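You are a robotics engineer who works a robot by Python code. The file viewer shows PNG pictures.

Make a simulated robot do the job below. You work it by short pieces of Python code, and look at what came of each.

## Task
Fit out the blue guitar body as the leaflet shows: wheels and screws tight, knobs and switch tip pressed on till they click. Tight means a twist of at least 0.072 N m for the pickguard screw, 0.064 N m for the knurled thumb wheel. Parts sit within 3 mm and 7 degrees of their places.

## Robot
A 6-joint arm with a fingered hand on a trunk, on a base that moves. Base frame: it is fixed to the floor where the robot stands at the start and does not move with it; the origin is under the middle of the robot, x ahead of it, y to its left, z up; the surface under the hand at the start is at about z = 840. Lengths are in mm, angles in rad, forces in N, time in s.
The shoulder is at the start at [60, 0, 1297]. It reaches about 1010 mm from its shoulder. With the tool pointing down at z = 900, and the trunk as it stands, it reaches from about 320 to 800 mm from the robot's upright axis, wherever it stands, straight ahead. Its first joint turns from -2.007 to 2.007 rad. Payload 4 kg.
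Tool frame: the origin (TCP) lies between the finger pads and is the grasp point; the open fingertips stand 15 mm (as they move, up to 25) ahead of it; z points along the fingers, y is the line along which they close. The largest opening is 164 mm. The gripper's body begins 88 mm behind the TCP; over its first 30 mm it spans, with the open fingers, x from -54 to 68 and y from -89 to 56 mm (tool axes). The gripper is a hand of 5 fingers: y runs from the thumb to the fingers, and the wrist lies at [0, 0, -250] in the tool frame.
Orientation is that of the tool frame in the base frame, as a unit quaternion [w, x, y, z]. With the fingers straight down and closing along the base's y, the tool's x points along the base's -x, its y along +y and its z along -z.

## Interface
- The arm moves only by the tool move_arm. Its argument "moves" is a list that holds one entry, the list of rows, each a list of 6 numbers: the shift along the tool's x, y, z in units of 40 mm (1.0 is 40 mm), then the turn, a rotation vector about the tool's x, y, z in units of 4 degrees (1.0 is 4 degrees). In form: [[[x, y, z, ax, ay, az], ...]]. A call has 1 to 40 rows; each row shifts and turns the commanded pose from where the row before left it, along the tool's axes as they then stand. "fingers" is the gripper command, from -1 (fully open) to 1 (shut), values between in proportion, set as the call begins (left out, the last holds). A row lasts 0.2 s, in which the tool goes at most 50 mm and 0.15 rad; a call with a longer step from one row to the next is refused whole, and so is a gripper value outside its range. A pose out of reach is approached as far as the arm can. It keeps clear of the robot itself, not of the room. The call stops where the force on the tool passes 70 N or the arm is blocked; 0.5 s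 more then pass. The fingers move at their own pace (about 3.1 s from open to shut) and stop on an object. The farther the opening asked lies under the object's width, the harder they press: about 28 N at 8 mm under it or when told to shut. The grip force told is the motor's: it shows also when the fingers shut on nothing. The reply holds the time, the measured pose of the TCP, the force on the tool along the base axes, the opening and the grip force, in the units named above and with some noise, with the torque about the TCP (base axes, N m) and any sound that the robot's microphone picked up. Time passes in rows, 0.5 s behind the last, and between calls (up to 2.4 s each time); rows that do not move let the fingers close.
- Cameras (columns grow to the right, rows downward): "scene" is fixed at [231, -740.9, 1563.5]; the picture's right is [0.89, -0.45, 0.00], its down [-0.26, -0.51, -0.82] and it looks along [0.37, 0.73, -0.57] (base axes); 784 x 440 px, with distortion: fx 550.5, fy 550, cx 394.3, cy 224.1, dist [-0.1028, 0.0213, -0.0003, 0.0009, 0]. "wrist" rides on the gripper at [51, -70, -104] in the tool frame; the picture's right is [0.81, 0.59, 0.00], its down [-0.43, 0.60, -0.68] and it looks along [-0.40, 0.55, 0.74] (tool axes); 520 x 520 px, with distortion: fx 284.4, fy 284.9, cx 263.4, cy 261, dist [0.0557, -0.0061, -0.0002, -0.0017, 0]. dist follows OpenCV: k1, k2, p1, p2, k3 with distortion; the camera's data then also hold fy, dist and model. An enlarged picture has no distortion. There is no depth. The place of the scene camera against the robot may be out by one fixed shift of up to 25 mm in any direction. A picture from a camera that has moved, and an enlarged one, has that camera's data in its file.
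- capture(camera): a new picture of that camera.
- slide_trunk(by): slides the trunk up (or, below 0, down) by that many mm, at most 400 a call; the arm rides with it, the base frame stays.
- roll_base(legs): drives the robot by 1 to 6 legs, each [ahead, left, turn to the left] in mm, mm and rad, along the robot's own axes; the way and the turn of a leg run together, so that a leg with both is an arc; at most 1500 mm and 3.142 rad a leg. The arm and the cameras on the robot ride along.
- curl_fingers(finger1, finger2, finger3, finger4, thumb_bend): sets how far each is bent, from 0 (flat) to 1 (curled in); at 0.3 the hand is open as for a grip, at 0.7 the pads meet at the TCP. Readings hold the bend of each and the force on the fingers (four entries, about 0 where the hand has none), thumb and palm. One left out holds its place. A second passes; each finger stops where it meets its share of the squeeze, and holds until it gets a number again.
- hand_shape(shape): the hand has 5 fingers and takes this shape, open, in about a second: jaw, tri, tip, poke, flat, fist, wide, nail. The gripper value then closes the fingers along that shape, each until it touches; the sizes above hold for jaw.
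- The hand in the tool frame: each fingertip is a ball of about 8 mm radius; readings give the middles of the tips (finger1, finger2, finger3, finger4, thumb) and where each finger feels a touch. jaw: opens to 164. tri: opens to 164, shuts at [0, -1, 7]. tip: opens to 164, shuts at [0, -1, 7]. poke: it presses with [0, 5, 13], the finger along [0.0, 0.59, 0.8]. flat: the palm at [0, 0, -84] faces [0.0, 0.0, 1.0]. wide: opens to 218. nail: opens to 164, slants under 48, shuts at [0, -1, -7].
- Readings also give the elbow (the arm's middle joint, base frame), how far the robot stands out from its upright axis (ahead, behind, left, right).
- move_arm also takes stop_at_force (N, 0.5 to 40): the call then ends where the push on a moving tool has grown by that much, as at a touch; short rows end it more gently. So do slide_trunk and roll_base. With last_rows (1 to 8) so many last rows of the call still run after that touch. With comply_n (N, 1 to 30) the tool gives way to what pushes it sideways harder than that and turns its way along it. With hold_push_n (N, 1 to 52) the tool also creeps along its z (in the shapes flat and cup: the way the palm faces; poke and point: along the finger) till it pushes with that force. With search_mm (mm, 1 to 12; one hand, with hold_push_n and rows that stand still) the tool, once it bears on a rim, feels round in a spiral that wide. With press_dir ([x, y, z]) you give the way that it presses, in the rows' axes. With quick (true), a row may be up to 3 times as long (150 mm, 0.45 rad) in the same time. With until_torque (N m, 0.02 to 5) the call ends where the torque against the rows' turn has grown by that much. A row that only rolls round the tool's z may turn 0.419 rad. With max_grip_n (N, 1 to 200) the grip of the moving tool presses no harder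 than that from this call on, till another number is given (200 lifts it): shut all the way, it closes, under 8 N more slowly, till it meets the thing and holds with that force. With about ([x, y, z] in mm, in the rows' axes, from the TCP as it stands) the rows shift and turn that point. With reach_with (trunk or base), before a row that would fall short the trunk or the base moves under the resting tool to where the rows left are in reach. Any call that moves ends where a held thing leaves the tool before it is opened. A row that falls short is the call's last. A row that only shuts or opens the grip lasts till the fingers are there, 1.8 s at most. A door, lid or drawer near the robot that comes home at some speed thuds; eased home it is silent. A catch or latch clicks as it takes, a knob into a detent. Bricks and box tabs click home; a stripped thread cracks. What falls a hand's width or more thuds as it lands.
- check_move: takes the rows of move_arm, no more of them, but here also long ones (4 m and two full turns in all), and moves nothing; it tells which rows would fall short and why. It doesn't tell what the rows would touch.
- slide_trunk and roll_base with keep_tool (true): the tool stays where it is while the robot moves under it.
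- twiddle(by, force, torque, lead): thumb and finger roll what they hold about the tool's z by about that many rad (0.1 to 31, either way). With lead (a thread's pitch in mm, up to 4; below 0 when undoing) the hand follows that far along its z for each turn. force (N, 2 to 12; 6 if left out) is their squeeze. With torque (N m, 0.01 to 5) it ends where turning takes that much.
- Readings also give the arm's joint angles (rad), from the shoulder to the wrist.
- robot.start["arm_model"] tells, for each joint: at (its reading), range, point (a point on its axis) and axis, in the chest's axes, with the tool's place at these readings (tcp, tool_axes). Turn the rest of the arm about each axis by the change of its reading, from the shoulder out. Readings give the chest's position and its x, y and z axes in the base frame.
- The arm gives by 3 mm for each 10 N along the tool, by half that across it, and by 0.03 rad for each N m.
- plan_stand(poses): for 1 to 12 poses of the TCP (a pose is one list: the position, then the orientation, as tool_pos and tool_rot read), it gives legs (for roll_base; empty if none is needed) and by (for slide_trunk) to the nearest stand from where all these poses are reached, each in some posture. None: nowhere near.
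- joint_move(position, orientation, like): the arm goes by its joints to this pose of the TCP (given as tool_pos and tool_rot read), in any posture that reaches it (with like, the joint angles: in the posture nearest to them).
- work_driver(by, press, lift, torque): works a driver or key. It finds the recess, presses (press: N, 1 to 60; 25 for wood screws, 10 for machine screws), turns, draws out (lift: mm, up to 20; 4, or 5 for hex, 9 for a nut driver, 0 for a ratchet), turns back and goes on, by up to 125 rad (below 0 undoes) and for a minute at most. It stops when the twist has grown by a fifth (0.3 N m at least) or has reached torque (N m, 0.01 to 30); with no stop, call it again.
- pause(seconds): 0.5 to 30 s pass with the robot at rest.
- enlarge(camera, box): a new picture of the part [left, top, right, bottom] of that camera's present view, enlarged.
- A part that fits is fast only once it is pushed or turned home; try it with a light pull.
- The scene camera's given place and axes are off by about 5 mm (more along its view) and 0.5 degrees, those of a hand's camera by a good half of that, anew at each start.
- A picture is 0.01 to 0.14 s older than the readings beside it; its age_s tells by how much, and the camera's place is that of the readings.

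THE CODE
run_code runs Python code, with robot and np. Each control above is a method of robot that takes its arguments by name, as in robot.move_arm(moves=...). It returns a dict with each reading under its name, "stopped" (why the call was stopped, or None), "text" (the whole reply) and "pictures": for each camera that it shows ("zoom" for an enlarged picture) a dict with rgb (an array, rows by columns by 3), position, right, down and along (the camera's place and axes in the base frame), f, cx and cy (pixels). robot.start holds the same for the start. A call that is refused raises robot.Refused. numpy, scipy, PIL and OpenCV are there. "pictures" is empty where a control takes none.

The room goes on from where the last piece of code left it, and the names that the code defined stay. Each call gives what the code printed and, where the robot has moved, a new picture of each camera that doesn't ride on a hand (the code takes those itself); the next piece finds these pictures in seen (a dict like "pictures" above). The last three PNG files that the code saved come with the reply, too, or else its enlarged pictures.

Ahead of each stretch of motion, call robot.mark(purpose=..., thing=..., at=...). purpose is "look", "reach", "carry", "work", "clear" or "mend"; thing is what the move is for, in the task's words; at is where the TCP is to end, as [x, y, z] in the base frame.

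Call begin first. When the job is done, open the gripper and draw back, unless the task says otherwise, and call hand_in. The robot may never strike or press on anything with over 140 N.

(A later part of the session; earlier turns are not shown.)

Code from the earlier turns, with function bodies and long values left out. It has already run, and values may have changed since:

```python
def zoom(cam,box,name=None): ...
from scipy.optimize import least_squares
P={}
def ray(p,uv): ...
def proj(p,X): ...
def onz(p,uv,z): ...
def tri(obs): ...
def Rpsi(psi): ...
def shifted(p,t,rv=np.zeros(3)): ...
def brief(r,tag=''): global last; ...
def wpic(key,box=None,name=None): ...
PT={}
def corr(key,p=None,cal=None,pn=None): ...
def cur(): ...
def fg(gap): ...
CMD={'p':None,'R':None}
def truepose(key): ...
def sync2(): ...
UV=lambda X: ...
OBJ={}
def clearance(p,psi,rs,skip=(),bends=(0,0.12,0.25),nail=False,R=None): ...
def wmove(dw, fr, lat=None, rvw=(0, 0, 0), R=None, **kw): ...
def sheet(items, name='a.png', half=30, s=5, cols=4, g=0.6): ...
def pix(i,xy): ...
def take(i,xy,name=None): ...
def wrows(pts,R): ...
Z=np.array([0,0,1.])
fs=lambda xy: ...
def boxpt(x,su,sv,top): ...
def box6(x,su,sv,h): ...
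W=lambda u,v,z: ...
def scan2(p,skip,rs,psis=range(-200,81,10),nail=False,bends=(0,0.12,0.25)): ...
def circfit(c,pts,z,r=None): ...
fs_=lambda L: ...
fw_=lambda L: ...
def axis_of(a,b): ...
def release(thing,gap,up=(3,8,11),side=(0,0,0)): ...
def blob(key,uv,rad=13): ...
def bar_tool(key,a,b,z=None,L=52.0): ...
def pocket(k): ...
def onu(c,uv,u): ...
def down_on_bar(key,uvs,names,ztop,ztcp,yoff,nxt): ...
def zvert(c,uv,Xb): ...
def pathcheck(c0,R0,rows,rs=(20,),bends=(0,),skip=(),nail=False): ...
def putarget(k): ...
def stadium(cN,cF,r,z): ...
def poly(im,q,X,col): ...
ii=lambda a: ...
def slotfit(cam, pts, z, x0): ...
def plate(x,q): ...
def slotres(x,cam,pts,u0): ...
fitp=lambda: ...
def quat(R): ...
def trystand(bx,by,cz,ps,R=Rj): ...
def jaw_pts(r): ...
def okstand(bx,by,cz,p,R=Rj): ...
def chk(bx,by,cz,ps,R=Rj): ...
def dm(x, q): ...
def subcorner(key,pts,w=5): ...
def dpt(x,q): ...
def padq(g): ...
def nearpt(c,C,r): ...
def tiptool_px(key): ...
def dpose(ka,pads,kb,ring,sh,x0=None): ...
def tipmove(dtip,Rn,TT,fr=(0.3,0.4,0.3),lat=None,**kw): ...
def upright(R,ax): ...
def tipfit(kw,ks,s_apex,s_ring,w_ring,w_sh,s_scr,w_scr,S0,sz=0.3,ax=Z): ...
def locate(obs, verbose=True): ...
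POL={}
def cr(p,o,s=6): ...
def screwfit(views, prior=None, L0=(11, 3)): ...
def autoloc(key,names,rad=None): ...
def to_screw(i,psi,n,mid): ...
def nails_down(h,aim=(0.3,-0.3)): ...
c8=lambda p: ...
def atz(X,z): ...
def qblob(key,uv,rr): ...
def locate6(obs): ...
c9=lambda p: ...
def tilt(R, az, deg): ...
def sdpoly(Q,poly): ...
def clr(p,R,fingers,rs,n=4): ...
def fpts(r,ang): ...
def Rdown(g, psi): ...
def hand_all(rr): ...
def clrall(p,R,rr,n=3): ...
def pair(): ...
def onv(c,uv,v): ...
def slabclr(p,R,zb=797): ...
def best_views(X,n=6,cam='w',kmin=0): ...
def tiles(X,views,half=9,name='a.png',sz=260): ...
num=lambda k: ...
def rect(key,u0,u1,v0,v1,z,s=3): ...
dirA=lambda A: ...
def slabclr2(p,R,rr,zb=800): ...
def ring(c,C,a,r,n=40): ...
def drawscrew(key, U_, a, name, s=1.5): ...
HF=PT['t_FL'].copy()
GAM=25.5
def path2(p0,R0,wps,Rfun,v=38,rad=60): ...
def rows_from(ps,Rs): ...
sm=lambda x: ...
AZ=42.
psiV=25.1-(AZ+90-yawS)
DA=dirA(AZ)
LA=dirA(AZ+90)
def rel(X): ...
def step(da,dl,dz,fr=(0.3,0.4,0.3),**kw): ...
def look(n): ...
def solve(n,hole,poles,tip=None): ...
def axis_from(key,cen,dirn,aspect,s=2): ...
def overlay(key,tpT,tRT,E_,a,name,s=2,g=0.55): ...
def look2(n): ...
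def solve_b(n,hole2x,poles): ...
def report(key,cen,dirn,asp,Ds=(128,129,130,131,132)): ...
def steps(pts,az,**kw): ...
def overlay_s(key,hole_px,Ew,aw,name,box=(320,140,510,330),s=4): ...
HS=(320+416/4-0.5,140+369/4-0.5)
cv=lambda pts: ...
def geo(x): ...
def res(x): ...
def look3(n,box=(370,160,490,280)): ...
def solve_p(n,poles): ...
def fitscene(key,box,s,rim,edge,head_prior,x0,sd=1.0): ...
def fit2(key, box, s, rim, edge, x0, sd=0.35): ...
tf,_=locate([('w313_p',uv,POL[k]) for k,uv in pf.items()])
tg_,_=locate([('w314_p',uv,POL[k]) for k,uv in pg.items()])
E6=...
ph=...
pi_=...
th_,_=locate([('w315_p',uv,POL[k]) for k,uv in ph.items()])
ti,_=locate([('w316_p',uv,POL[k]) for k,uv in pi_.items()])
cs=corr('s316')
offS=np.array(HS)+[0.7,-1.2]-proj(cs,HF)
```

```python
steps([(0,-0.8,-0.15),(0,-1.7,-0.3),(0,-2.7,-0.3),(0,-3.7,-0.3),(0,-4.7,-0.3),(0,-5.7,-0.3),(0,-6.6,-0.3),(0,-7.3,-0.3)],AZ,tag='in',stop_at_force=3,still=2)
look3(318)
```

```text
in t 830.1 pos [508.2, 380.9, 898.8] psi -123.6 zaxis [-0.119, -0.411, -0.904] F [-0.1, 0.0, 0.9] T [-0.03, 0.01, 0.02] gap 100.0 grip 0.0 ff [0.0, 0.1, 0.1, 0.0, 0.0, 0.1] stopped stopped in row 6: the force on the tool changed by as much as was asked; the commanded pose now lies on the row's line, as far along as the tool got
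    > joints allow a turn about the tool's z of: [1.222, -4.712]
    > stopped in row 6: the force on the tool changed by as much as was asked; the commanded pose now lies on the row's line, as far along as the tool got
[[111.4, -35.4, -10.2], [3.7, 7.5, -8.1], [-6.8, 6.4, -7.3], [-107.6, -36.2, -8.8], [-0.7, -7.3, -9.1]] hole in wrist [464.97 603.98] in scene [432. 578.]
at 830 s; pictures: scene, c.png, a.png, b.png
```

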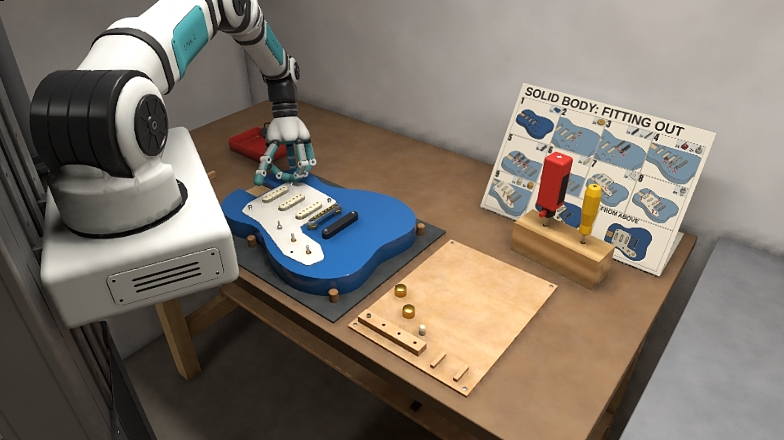

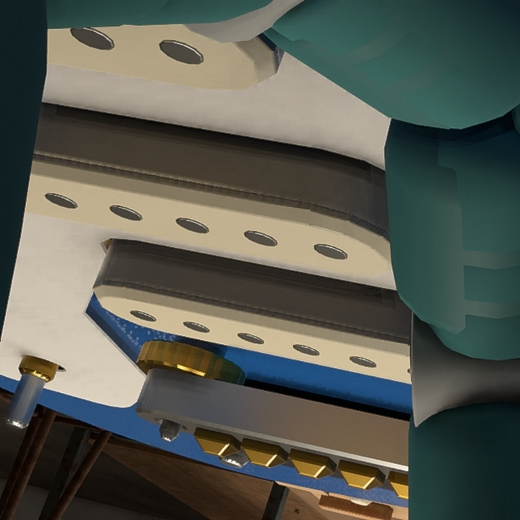

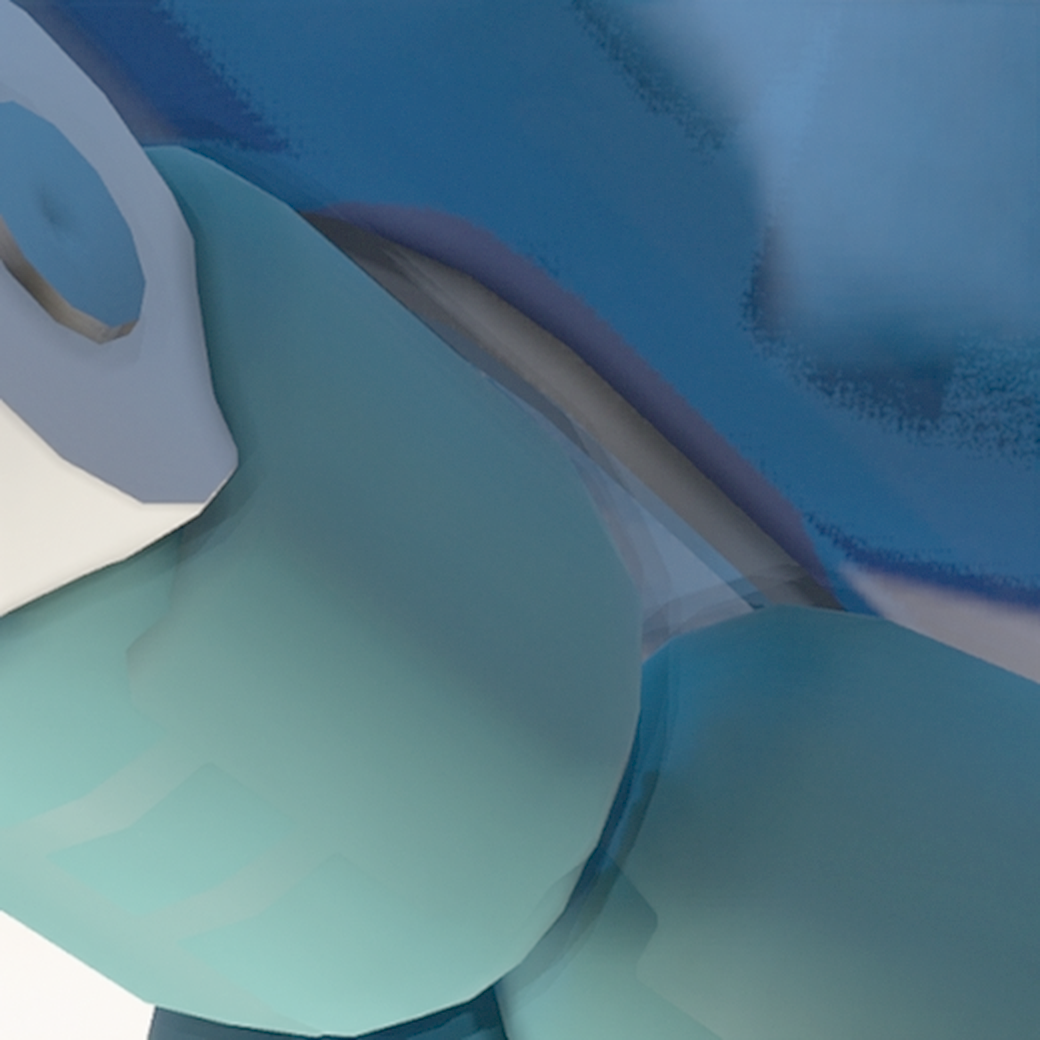

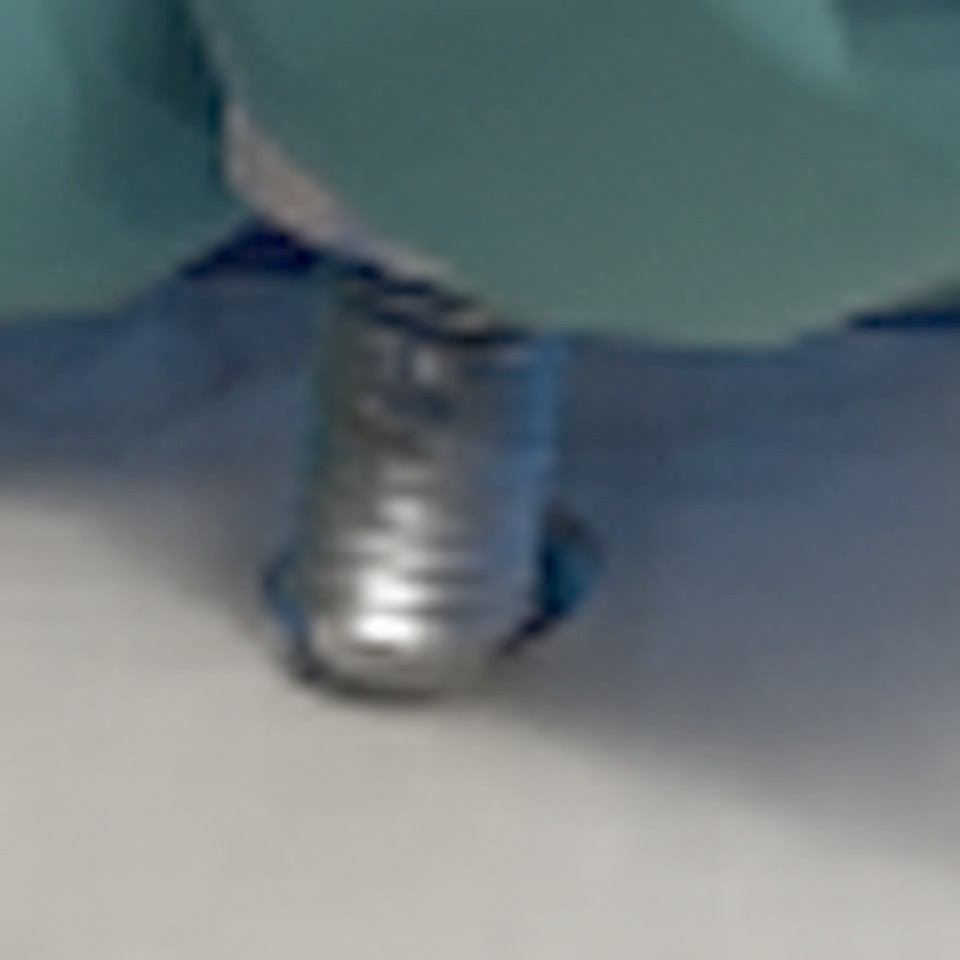

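```python
steps([(0,0.8,0),(0.3,1.7,0.1),(1.1,2.1,0.3),(2.1,2.1,0.5),(2.9,1.9,0.6)],AZ,tag='shift',still=2)
look3(319)
```

```text
shift t 831.6 pos [507.4, 384.4, 900.0] psi -123.6 zaxis [-0.119, -0.411, -0.904] F [-0.3, -1.0, 0.4] T [0.0, 0.01, 0.02] gap 100.0 grip 0.0 ff [0.0, 0.0, 0.0, 0.0, 0.1, 0.1] stopped None
    > mean force: [-0.49, 0.16, -0.58]
    > joints allow a turn about the tool's z of: [1.222, -4.712]
[[111.4, -35.4, -10.2], [3.7, 7.5, -8.1], [-6.8, 6.4, -7.3], [-107.6, -36.2, -8.8], [-0.7, -7.3, -9.1]] hole in wrist [428.34 584.96] in scene [432. 578.]
at 832 s; pictures: scene, c.png, a.png, b.png
```

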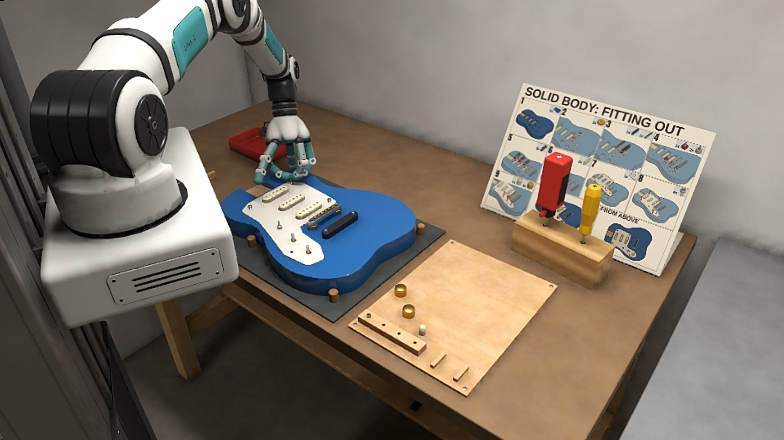

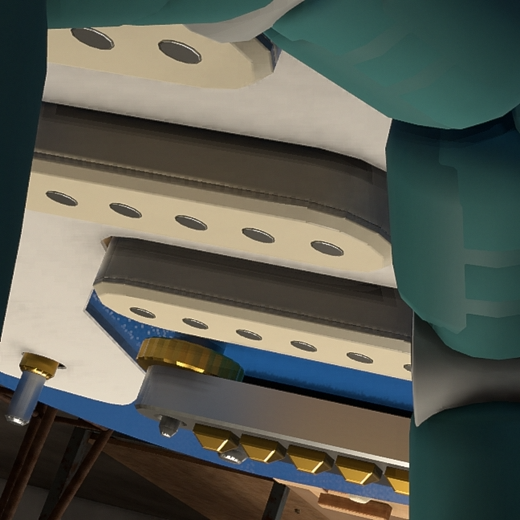

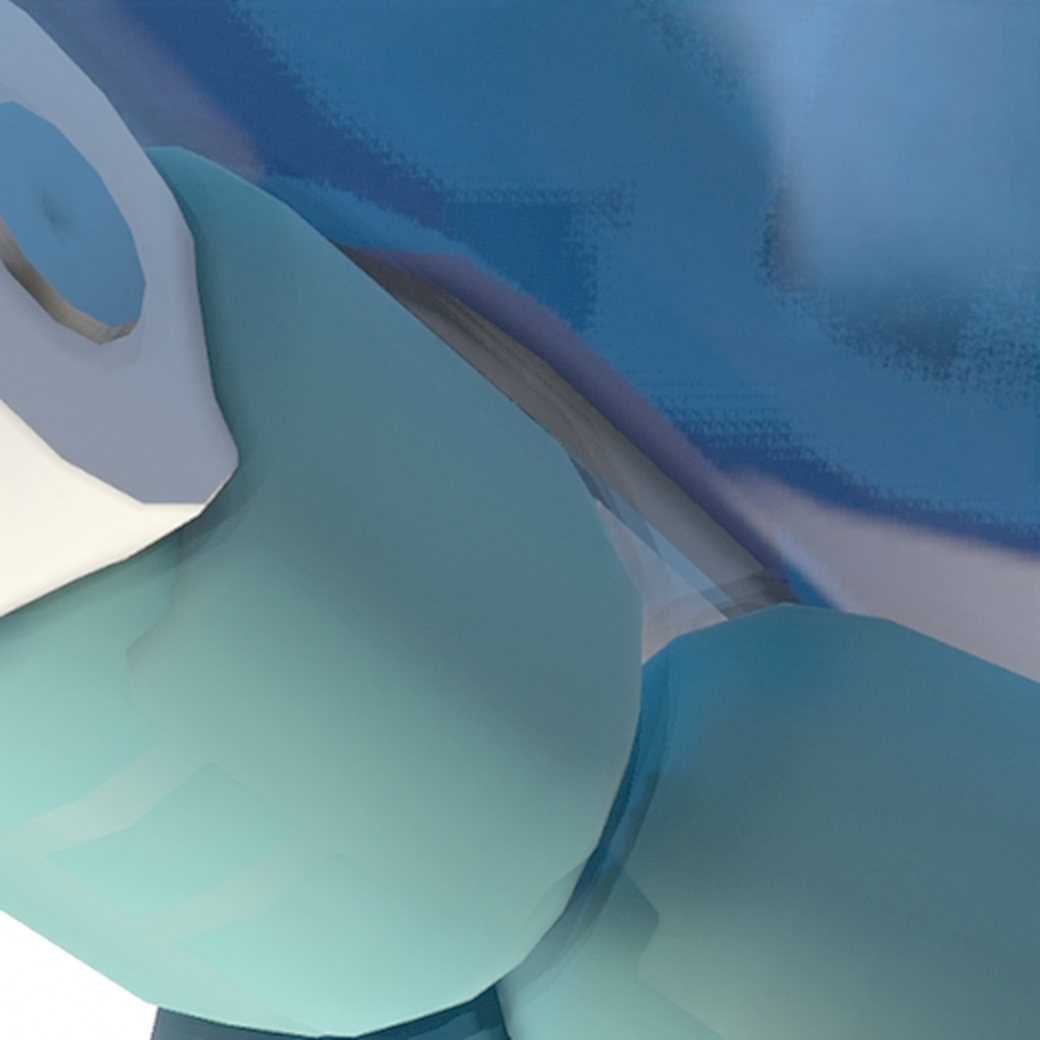

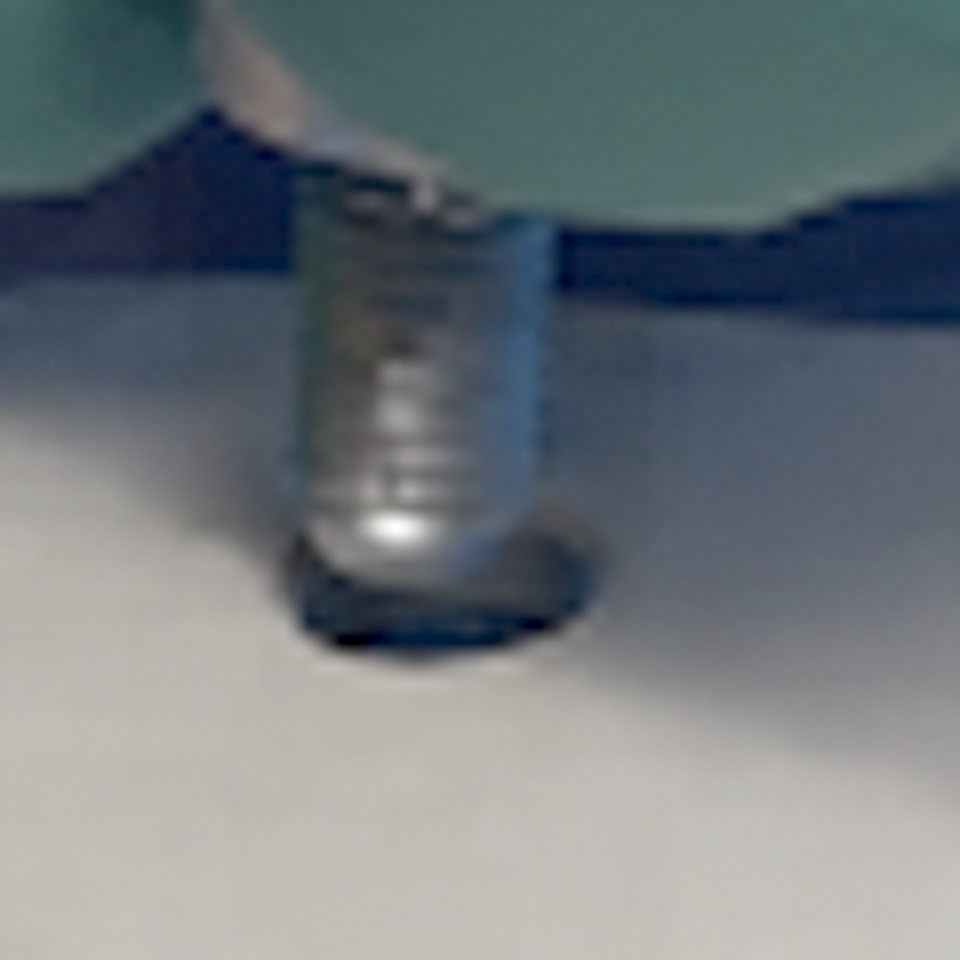

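```python
pj=dict(B1=(61,201),B2=(126,213),B3=(192,226),B4=(261,239),B5=(330,252),A0=(143,316),A1=(196,327),A2=(251,339),A3=(306,350),A4=(362,362))
pk=dict(B1=(61,199),B2=(125,211),B3=(191,223),B4=(258,236),B5=(327,248),A0=(142,313),A1=(195,323),A2=(249,335),A3=(304,346),A4=(359,358))
import io,contextlib
def refine(key,poles):
    out={}
    for k,uv in poles.items():
        im=P[key]['rgb'].astype(float).mean(2);x,y=int(uv[0]),int(uv[1]);hw,hh=(24,14) if k[0]=='B' else (18,10)
        w_=im[y-hh:y+hh+1,x-hw:x+hw+1];bg=np.median(np.r_[w_[0],w_[-1]]);m=np.clip((bg-w_)/(bg-np.percentile(w_,15)),0,1);m[m<0.3]=0
        yy,xx=np.mgrid[-hh:hh+1,-hw:hw+1];out[k]=(x+(m*xx).sum()/m.sum(),y+(m*yy).sum()/m.sum())
    return out
pj,pk=refine('w318_p',pj),refine('w319_p',pk)
# the hand did not turn, so use one camera attitude for both pictures
c=corr('w318_p')
def shiftfit(poles): return least_squares(lambda x:np.concatenate([proj(shifted(c,x,np.zeros(3)),POL[k])-np.array(uv) for k,uv in poles.items()]),np.zeros(3)).x
print('318->319',rel(HF+shiftfit(pk)-shiftfit(pj)),'readings',rel(HF+P['w319_p']['tp']-P['w318_p']['tp']))
```

```text
318->319 [ 2.83 -0.41  1.15] readings [ 3.12 -1.78  1.2 ]
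at 832 s; pictures: none, as the robot has not moved
```

```python
steps([(0,0,0.6),(0,-0.3,1.1),(0,-1.0,1.3),(0,-1.8,1.3),(0,-2.6,1.3)],AZ,tag='into mouth',stop_at_force=2.2,still=2)
look3(320)
```

```text
into mouth t 833.2 pos [510.2, 383.3, 897.6] psi -123.6 zaxis [-0.119, -0.411, -0.904] F [-0.5, -0.8, 0.0] T [0.0, 0.0, 0.01] gap 100.0 grip 0.0 ff [0.0, 0.1, 0.0, 0.0, 0.0, 0.1] stopped None
    > mean force: [0.01, -0.04, 0.23]
    > joints allow a turn about the tool's z of: [1.222, -4.712]
[[111.4, -35.4, -10.2], [3.7, 7.5, -8.1], [-6.8, 6.4, -7.3], [-107.6, -36.2, -8.8], [-0.7, -7.3, -9.1]] hole in wrist [345.51 642.32] in scene [432. 578.]
at 833 s; pictures: scene, c.png, a.png, b.png
```

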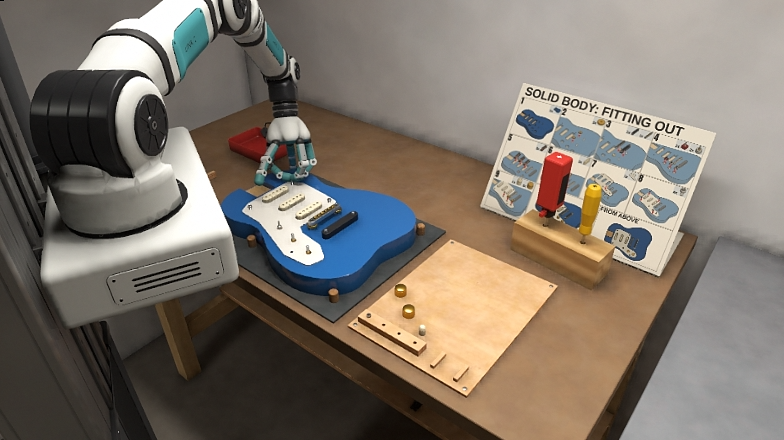

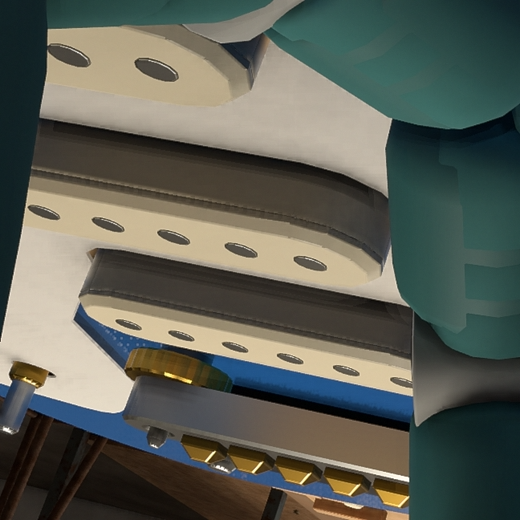

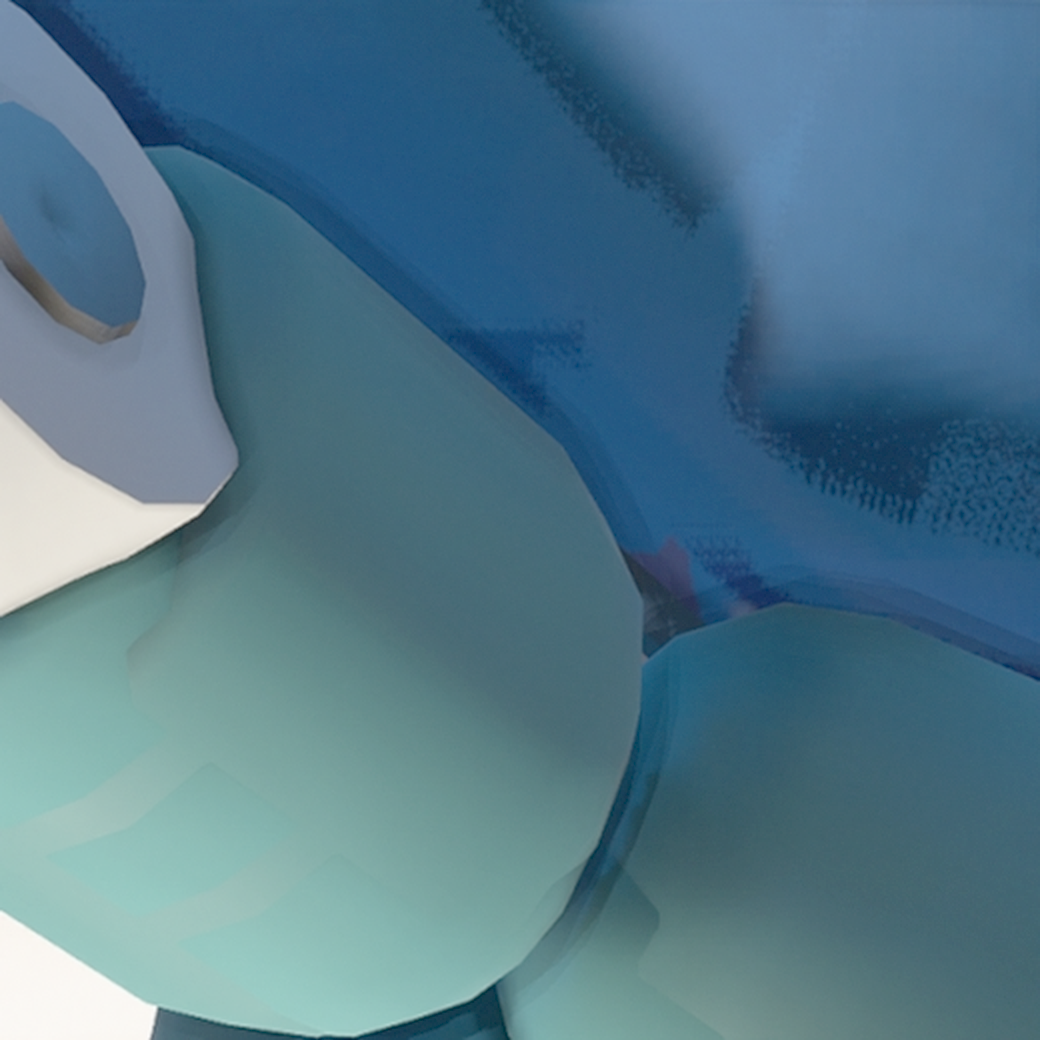

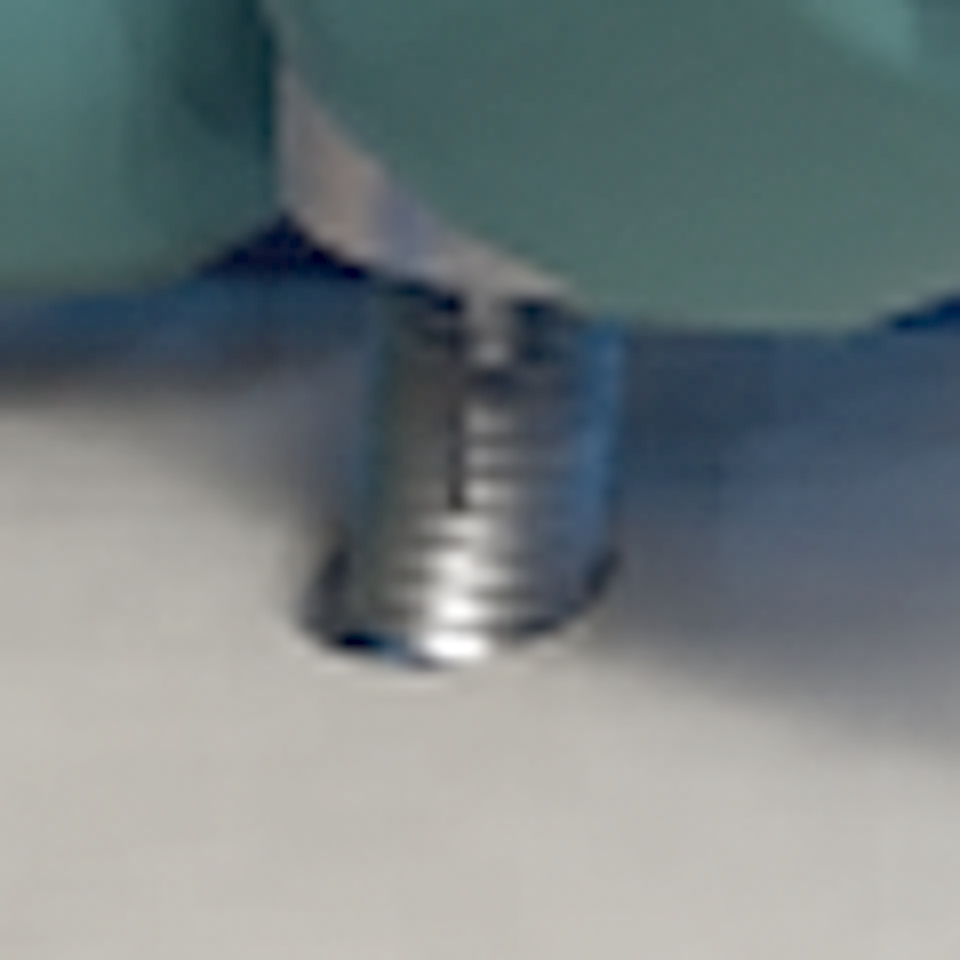

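```python
steps([(0,-0.8,-0.2),(-0.1,-1.6,-0.4),(-0.2,-2.4,-0.5),(-0.3,-3.2,-0.5),(-0.3,-4.0,-0.5),(-0.3,-4.6,-0.5)],AZ,tag='down',stop_at_force=3,still=2)
look3(321)
```

```text
down t 834.9 pos [509.9, 384.5, 895.1] psi -123.6 zaxis [-0.119, -0.411, -0.904] F [0.7, -1.0, 0.1] T [-0.01, 0.0, -0.01] gap 100.0 grip 0.1 ff [0.0, 0.0, 0.0, 0.1, 0.0, 0.0] stopped stopped in row 6: the force on the tool changed by as much as was asked; the commanded pose now lies on the row's line, as far along as the tool got
    > joints allow a turn about the tool's z of: [1.222, -4.712]
    > stopped in row 6: the force on the tool changed by as much as was asked; the commanded pose now lies on the row's line, as far along as the tool got
[[111.4, -35.4, -10.2], [5.4, 7.9, -6.7], [-6.8, 7.3, -7.5], [-107.6, -36.2, -8.8], [-0.7, -7.3, -9.1]] hole in wrist [311.84 717.02] in scene [432. 578.]
at 835 s; pictures: scene, c.png, a.png, b.png
```

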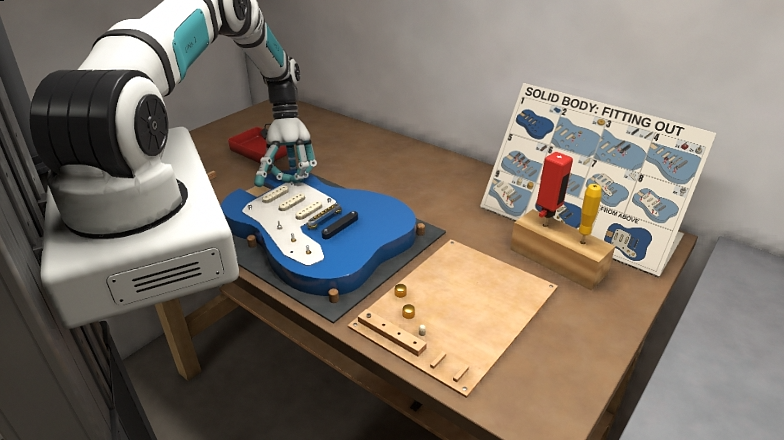

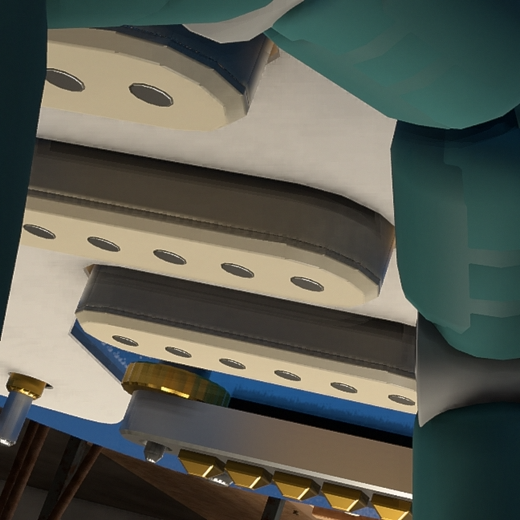

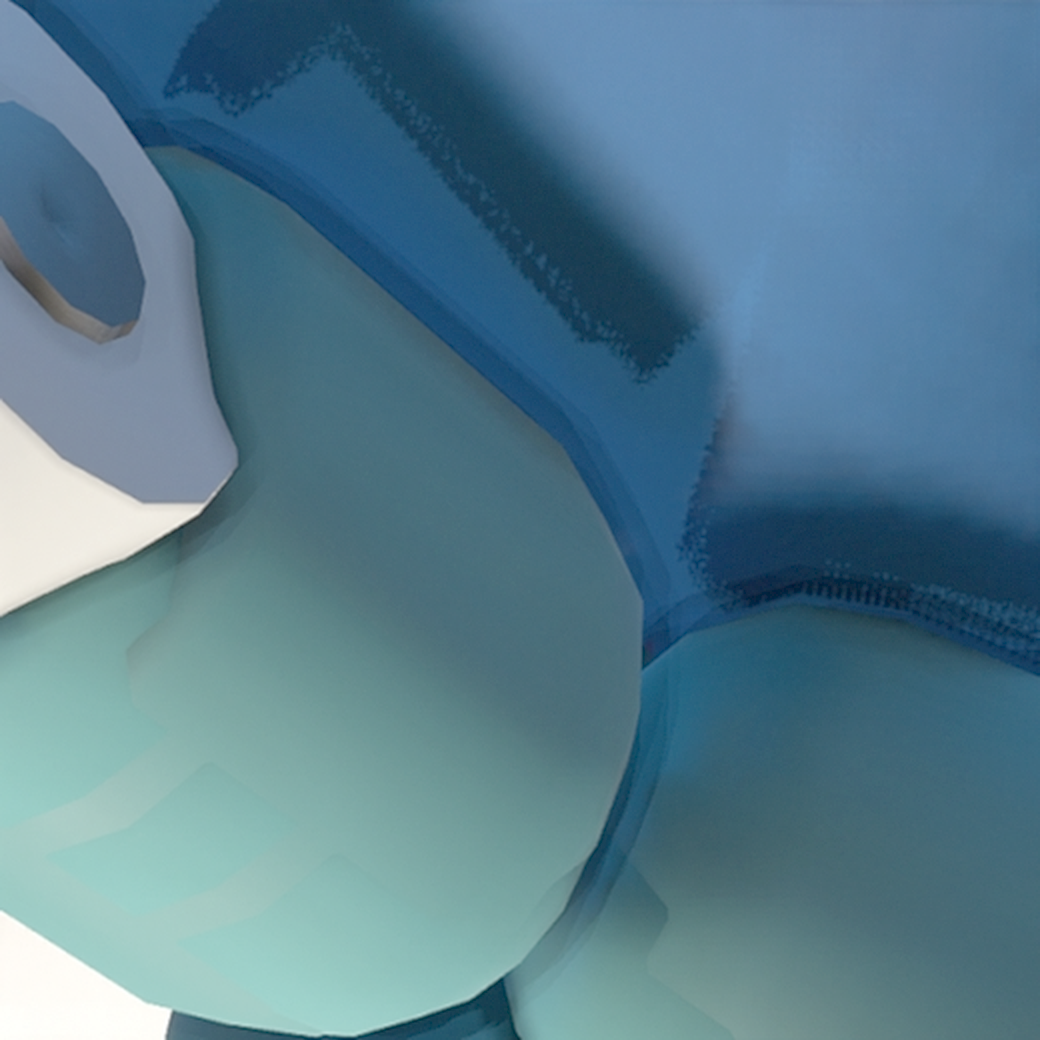

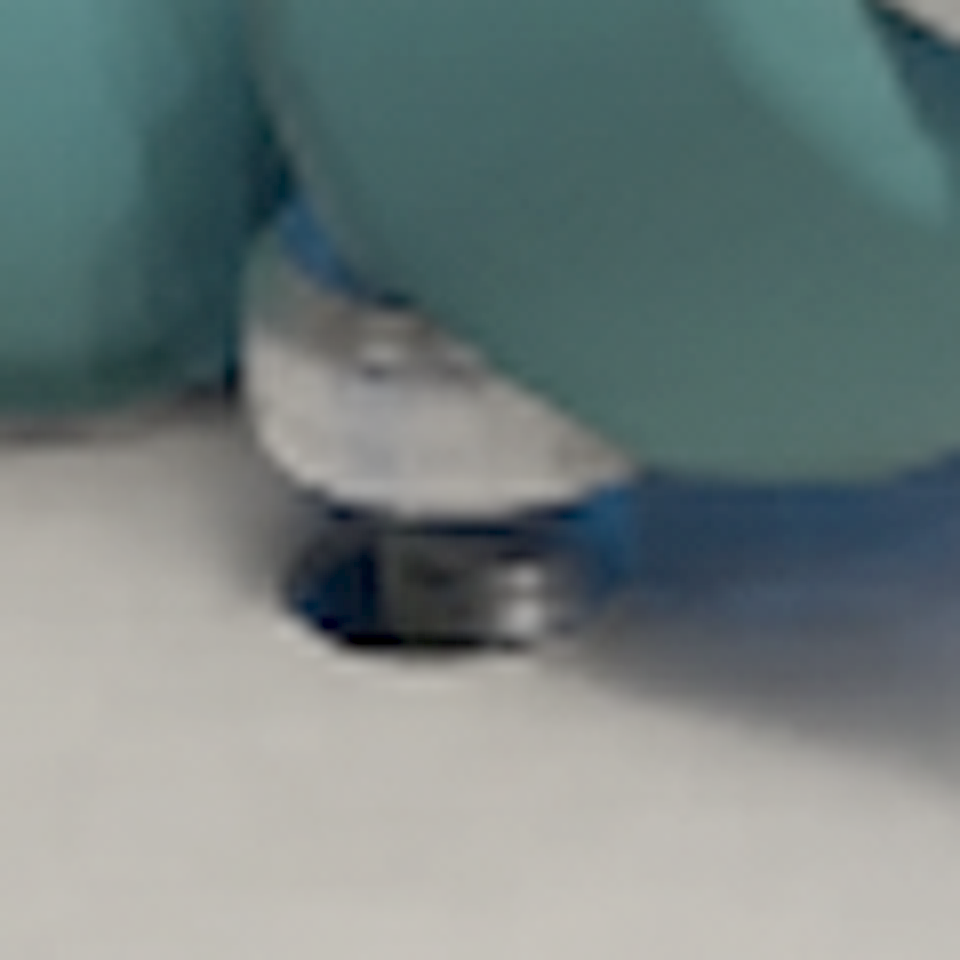

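```python
robot.mark(purpose='clear',thing='pickguard screw',at=[float(a) for a in cur()[0]+10*Z])
steps([(0,0.3),(0,0.8),(0,1.2),(0,1.5),(0,1.8),(0,2.2),(0,3.2),(0,5),(0,7.5),(0,10)],AZ,tag='let go',fingers=fg(16),max_grip_n=8,still=0)
look3(322)
```

```text
let go t 837.8 pos [509.6, 383.8, 904.5] psi -123.6 zaxis [-0.119, -0.411, -0.904] F [0.3, -0.6, 0.0] T [0.0, -0.01, -0.03] gap 16.9 grip 0.0 ff [0.0, 0.0, 0.0, 0.1, 0.0, 0.0] stopped None
    > joints allow a turn about the tool's z of: [1.222, -4.712]
[[112.9, -36.6, -11.0], [10.2, 12.8, -8.4], [-9.1, 13.2, -8.2], [-113.0, -36.8, -10.9], [0.0, -15.5, -7.7]] hole in wrist [422.88 489.99] in scene [432. 578.]
at 838 s; pictures: scene, c.png, a.png, b.png
```

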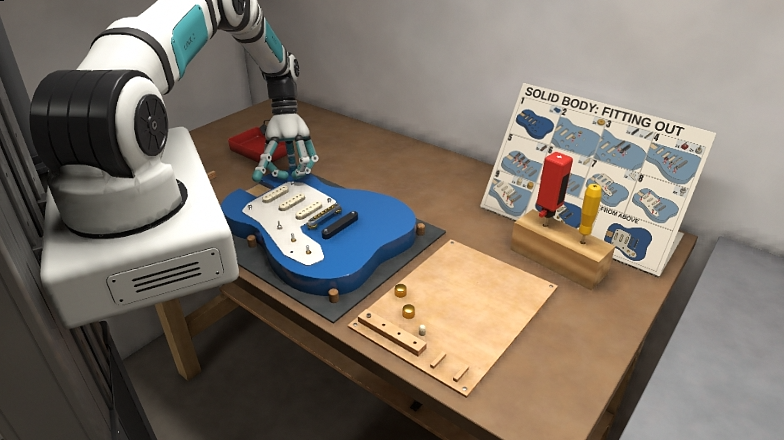

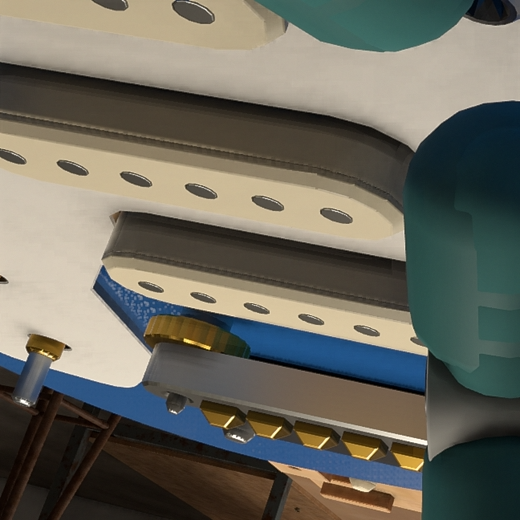

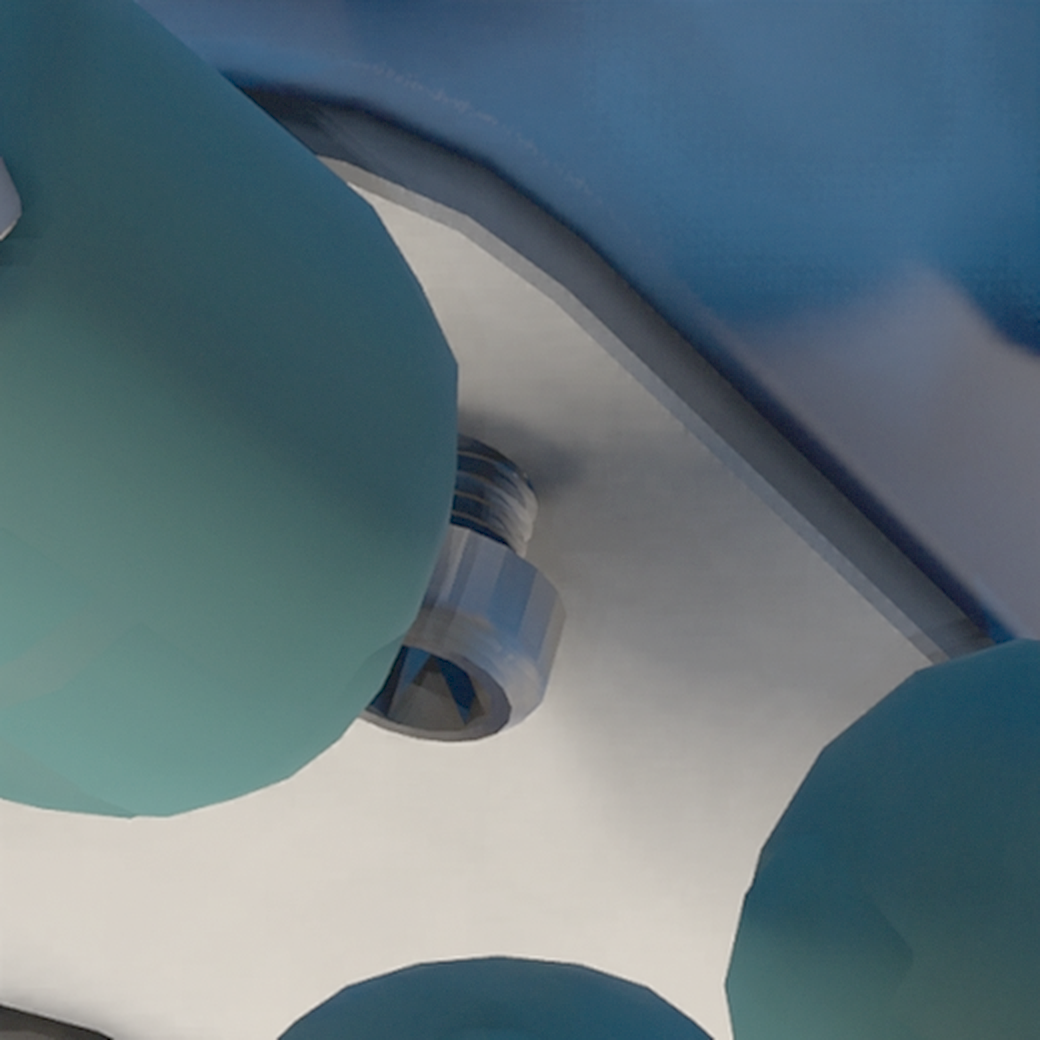

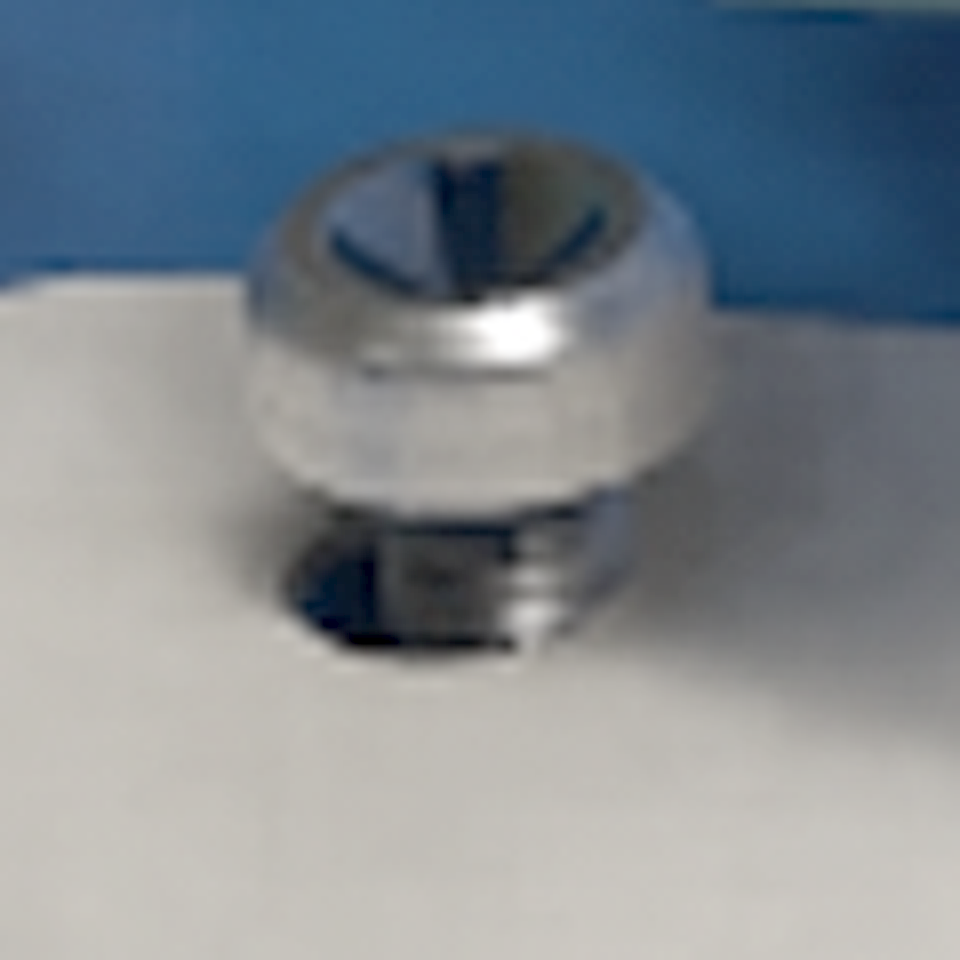

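```python
X,res=tri([(corr('w322_b'),(430/2,693/2)),(shifted(corr('s322'),np.zeros(3),np.zeros(3)),np.array([465,222])/8+[370,160]-0.5-(np.array(HS)+[0.7,-1.2]-proj(corr('s322'),HF)))]);print('FL head',UV(X),res)
for n in['NL','FL','FR','NR']: print(n,UV(PT['h_'+n]),UV(PT['t_'+n]))
tg=np.r_[PT['sc1'][:2],875.]
c0,R0=sync2()
ps=path2(c0,R0,[c0+42*Z,W(-100,530,948),np.r_[tg[:2],935],tg],None,v=38,rad=45)
n=len(ps);psi0=psiV
Rs=[R0]+[tilt(Rpsi(psi0+(-150-psi0)*sm((i-2)/(0.6*n))),AZ,GAM*(1-sm(i/3.6))) for i in range(1,n)]
rows=rows_from(ps,Rs);print(n,np.abs(np.array(rows)[:,3:]).max()*4)
OBJ['scFL']=[(np.array([126.,618.5]),np.array([126.,618.5]),4.7,899.5)]
print([min(clearance(p,0,(16.5,),bends=(0,),nail=True,R=R,skip=('sc1','sc2','block')),key=lambda x:x[2]) for p,R in zip(ps[1:],Rs[1:])])
print(robot.check_move(moves=[rows])['text'])
```

```text
FL head [125.81 619.19 898.73] [0.4 0.4]
NL [121.71 487.68 888.52] [122.19 486.65 890.9 ]
FL [125.88 618.27 888.48] [126.28 617.3  890.9 ]
FR [  2.94 615.42 888.45] [  3.45 614.61 890.9 ]
NR [-66.54 436.78 888.54] [-65.78 436.   890.9 ]
18 9.538543458975655
[('f2', 'scFL', 16.9), ('th', 'scFL', 37.2), ('th', 'puC', 44.7), ('th', 'puB', 44.2), ('f4@0.00', 'switch', 41.3), ('f3', 'bridge', 36.5), ('f2', 'bridge', 35.9), ('th', 'bridge', 37.5), ('th', 'studs', 39.9), ('f1@0.00', 'studs', 41.6), ('f1@0.00', 'tail', 48.7), ('th', 'body', 51.4), ('th', 'body', 51.4), ('f1@0.00', 'body', 50.3), ('f1@0.00', 'body', 37.9), ('f1@0.00', 'body', 27.0), ('f1@0.00', 'body', 26.7)]
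every row is in reach
fingertips at the last pose, as now bent (base frame): [[580.0, 14.0, 888.0], [516.0, -81.0, 884.0], [499.0, -91.0, 884.0], [384.0, -100.0, 887.0], [493.0, -61.0, 884.0]]
at 838 s; pictures: scene
```

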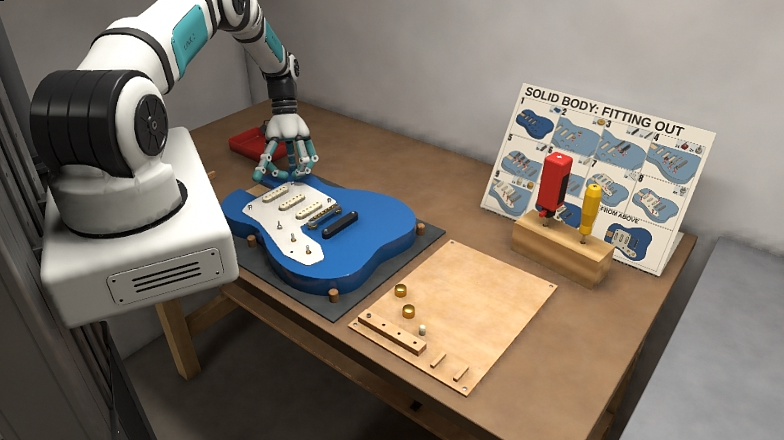

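```python
Rs=[R0]+[tilt(Rpsi(psi0+(-150-psi0)*sm((i-3)/(0.6*n))),AZ,GAM*(1-sm(i/4.8))) for i in range(1,n)]
rows=rows_from(ps,Rs);print(np.linalg.norm(np.array(rows)[:,3:],axis=1).max()*4,min([min(clearance(p,0,(16.5,),bends=(0,),nail=True,R=R,skip=('sc1','sc2','block')),key=lambda x:x[2]) for p,R in zip(ps[1:],Rs[1:])],key=lambda x:x[2]))
robot.mark(purpose='reach',thing='pickguard screw',at=[float(a) for a in tg-[0,0,15]])
CMD['p']=None
r=brief(robot.move_arm(moves=[rows],fingers=fg(19)),'over screw')
wpic('w323_a',(225,195,305,275),'a.png');P['s323']=zoom('scene',(352,303,392,327),'b.png')
P['s323_g']=zoom('scene',(235,175,365,275),'c.png')
print(proj(corr('w323_a'),PT['sc1']))
```

```text
7.839626736111112 ('f2', 'scFL', 16.8)
over screw t 841.6 pos [501.6, -73.6, 877.5] psi -149.9 zaxis [-0.002, 0.001, -1.0] F [-0.1, 0.4, -0.2] T [-0.01, 0.01, -0.02] gap 19.2 grip 0.1 ff [0.0, 0.0, 0.1, 0.0, 0.0, 0.1] stopped None
    > joints allow a turn about the tool's z of: [2.443, -4.712]
[206.73 257.68]
at 842 s; pictures: scene, a.png, b.png, c.png
```

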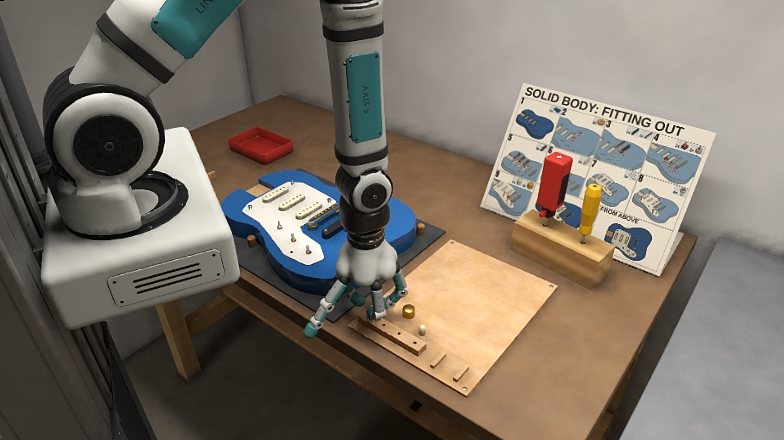

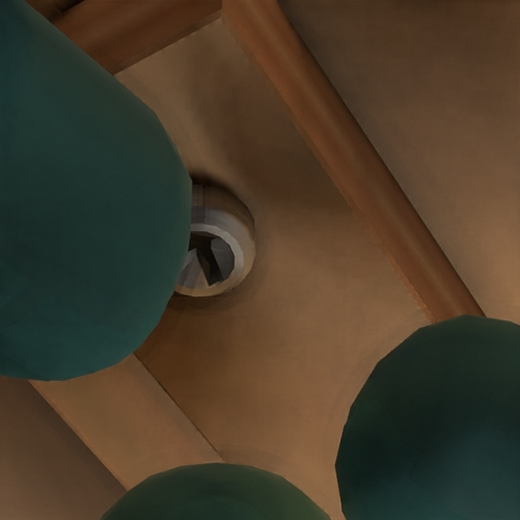

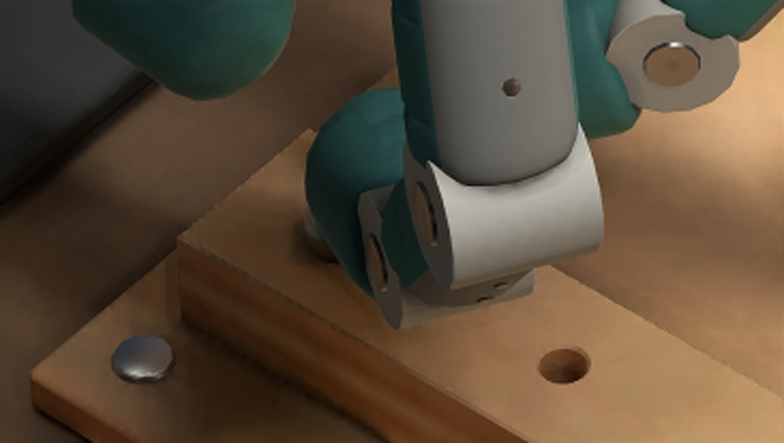

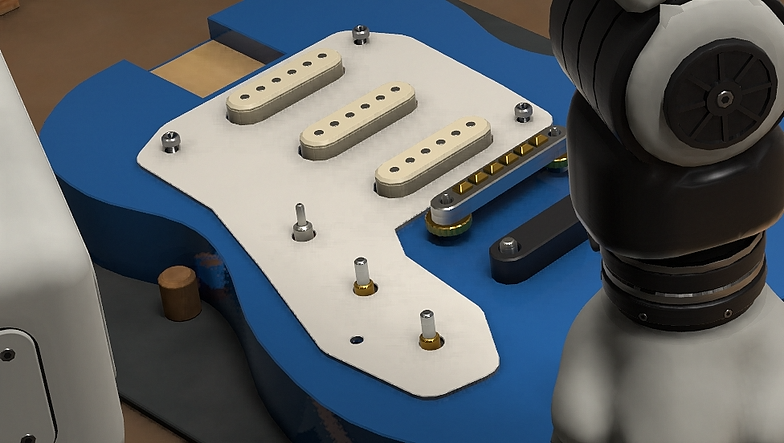

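```python
c=corr('w323_a');tp,tR=truepose('w323_a');X=onz(c,(203.5,261),863.2);h=tR.T@(X-tp);print(UV(X),h,UV(tp))
nails_down(h)
wpic('w324_a',(225,205,305,285),'a.png')
c=corr('w324_a');tp,tR=truepose('w324_a');print(UV(tp),proj(c,PT['sc1']))
```

```text
[-279.59  419.72  863.2 ] [-1.86  1.92 12.97] [-277.53  421.43  876.17]
nails down t 844.0 pos [500.1, -78.2, 860.1] psi -149.9 zaxis [-0.002, -0.001, -1.0] F [-0.5, -0.1, 0.9] T [-0.03, -0.01, -0.01] gap 18.9 grip 0.1 ff [0.1, 0.4, 0.8, 0.0, 0.4, 0.0] stopped stopped in row 8: the force on the tool changed by as much as was asked; the commanded pose now lies on the row's line, as far along as the tool got
    > touch: [-, [10.0, 14.6, 0.2], [-9.3, 14.1, -0.5], -, [0.5, -16.8, 0.0]]
    > joints allow a turn about the tool's z of: [3.491, -5.934]
    > stopped in row 8: the force on the tool changed by as much as was asked; the commanded pose now lies on the row's line, as far along as the tool got
[-282.1   418.91  858.8 ] [196.61 283.97]
at 844 s; pictures: scene, a.png
```

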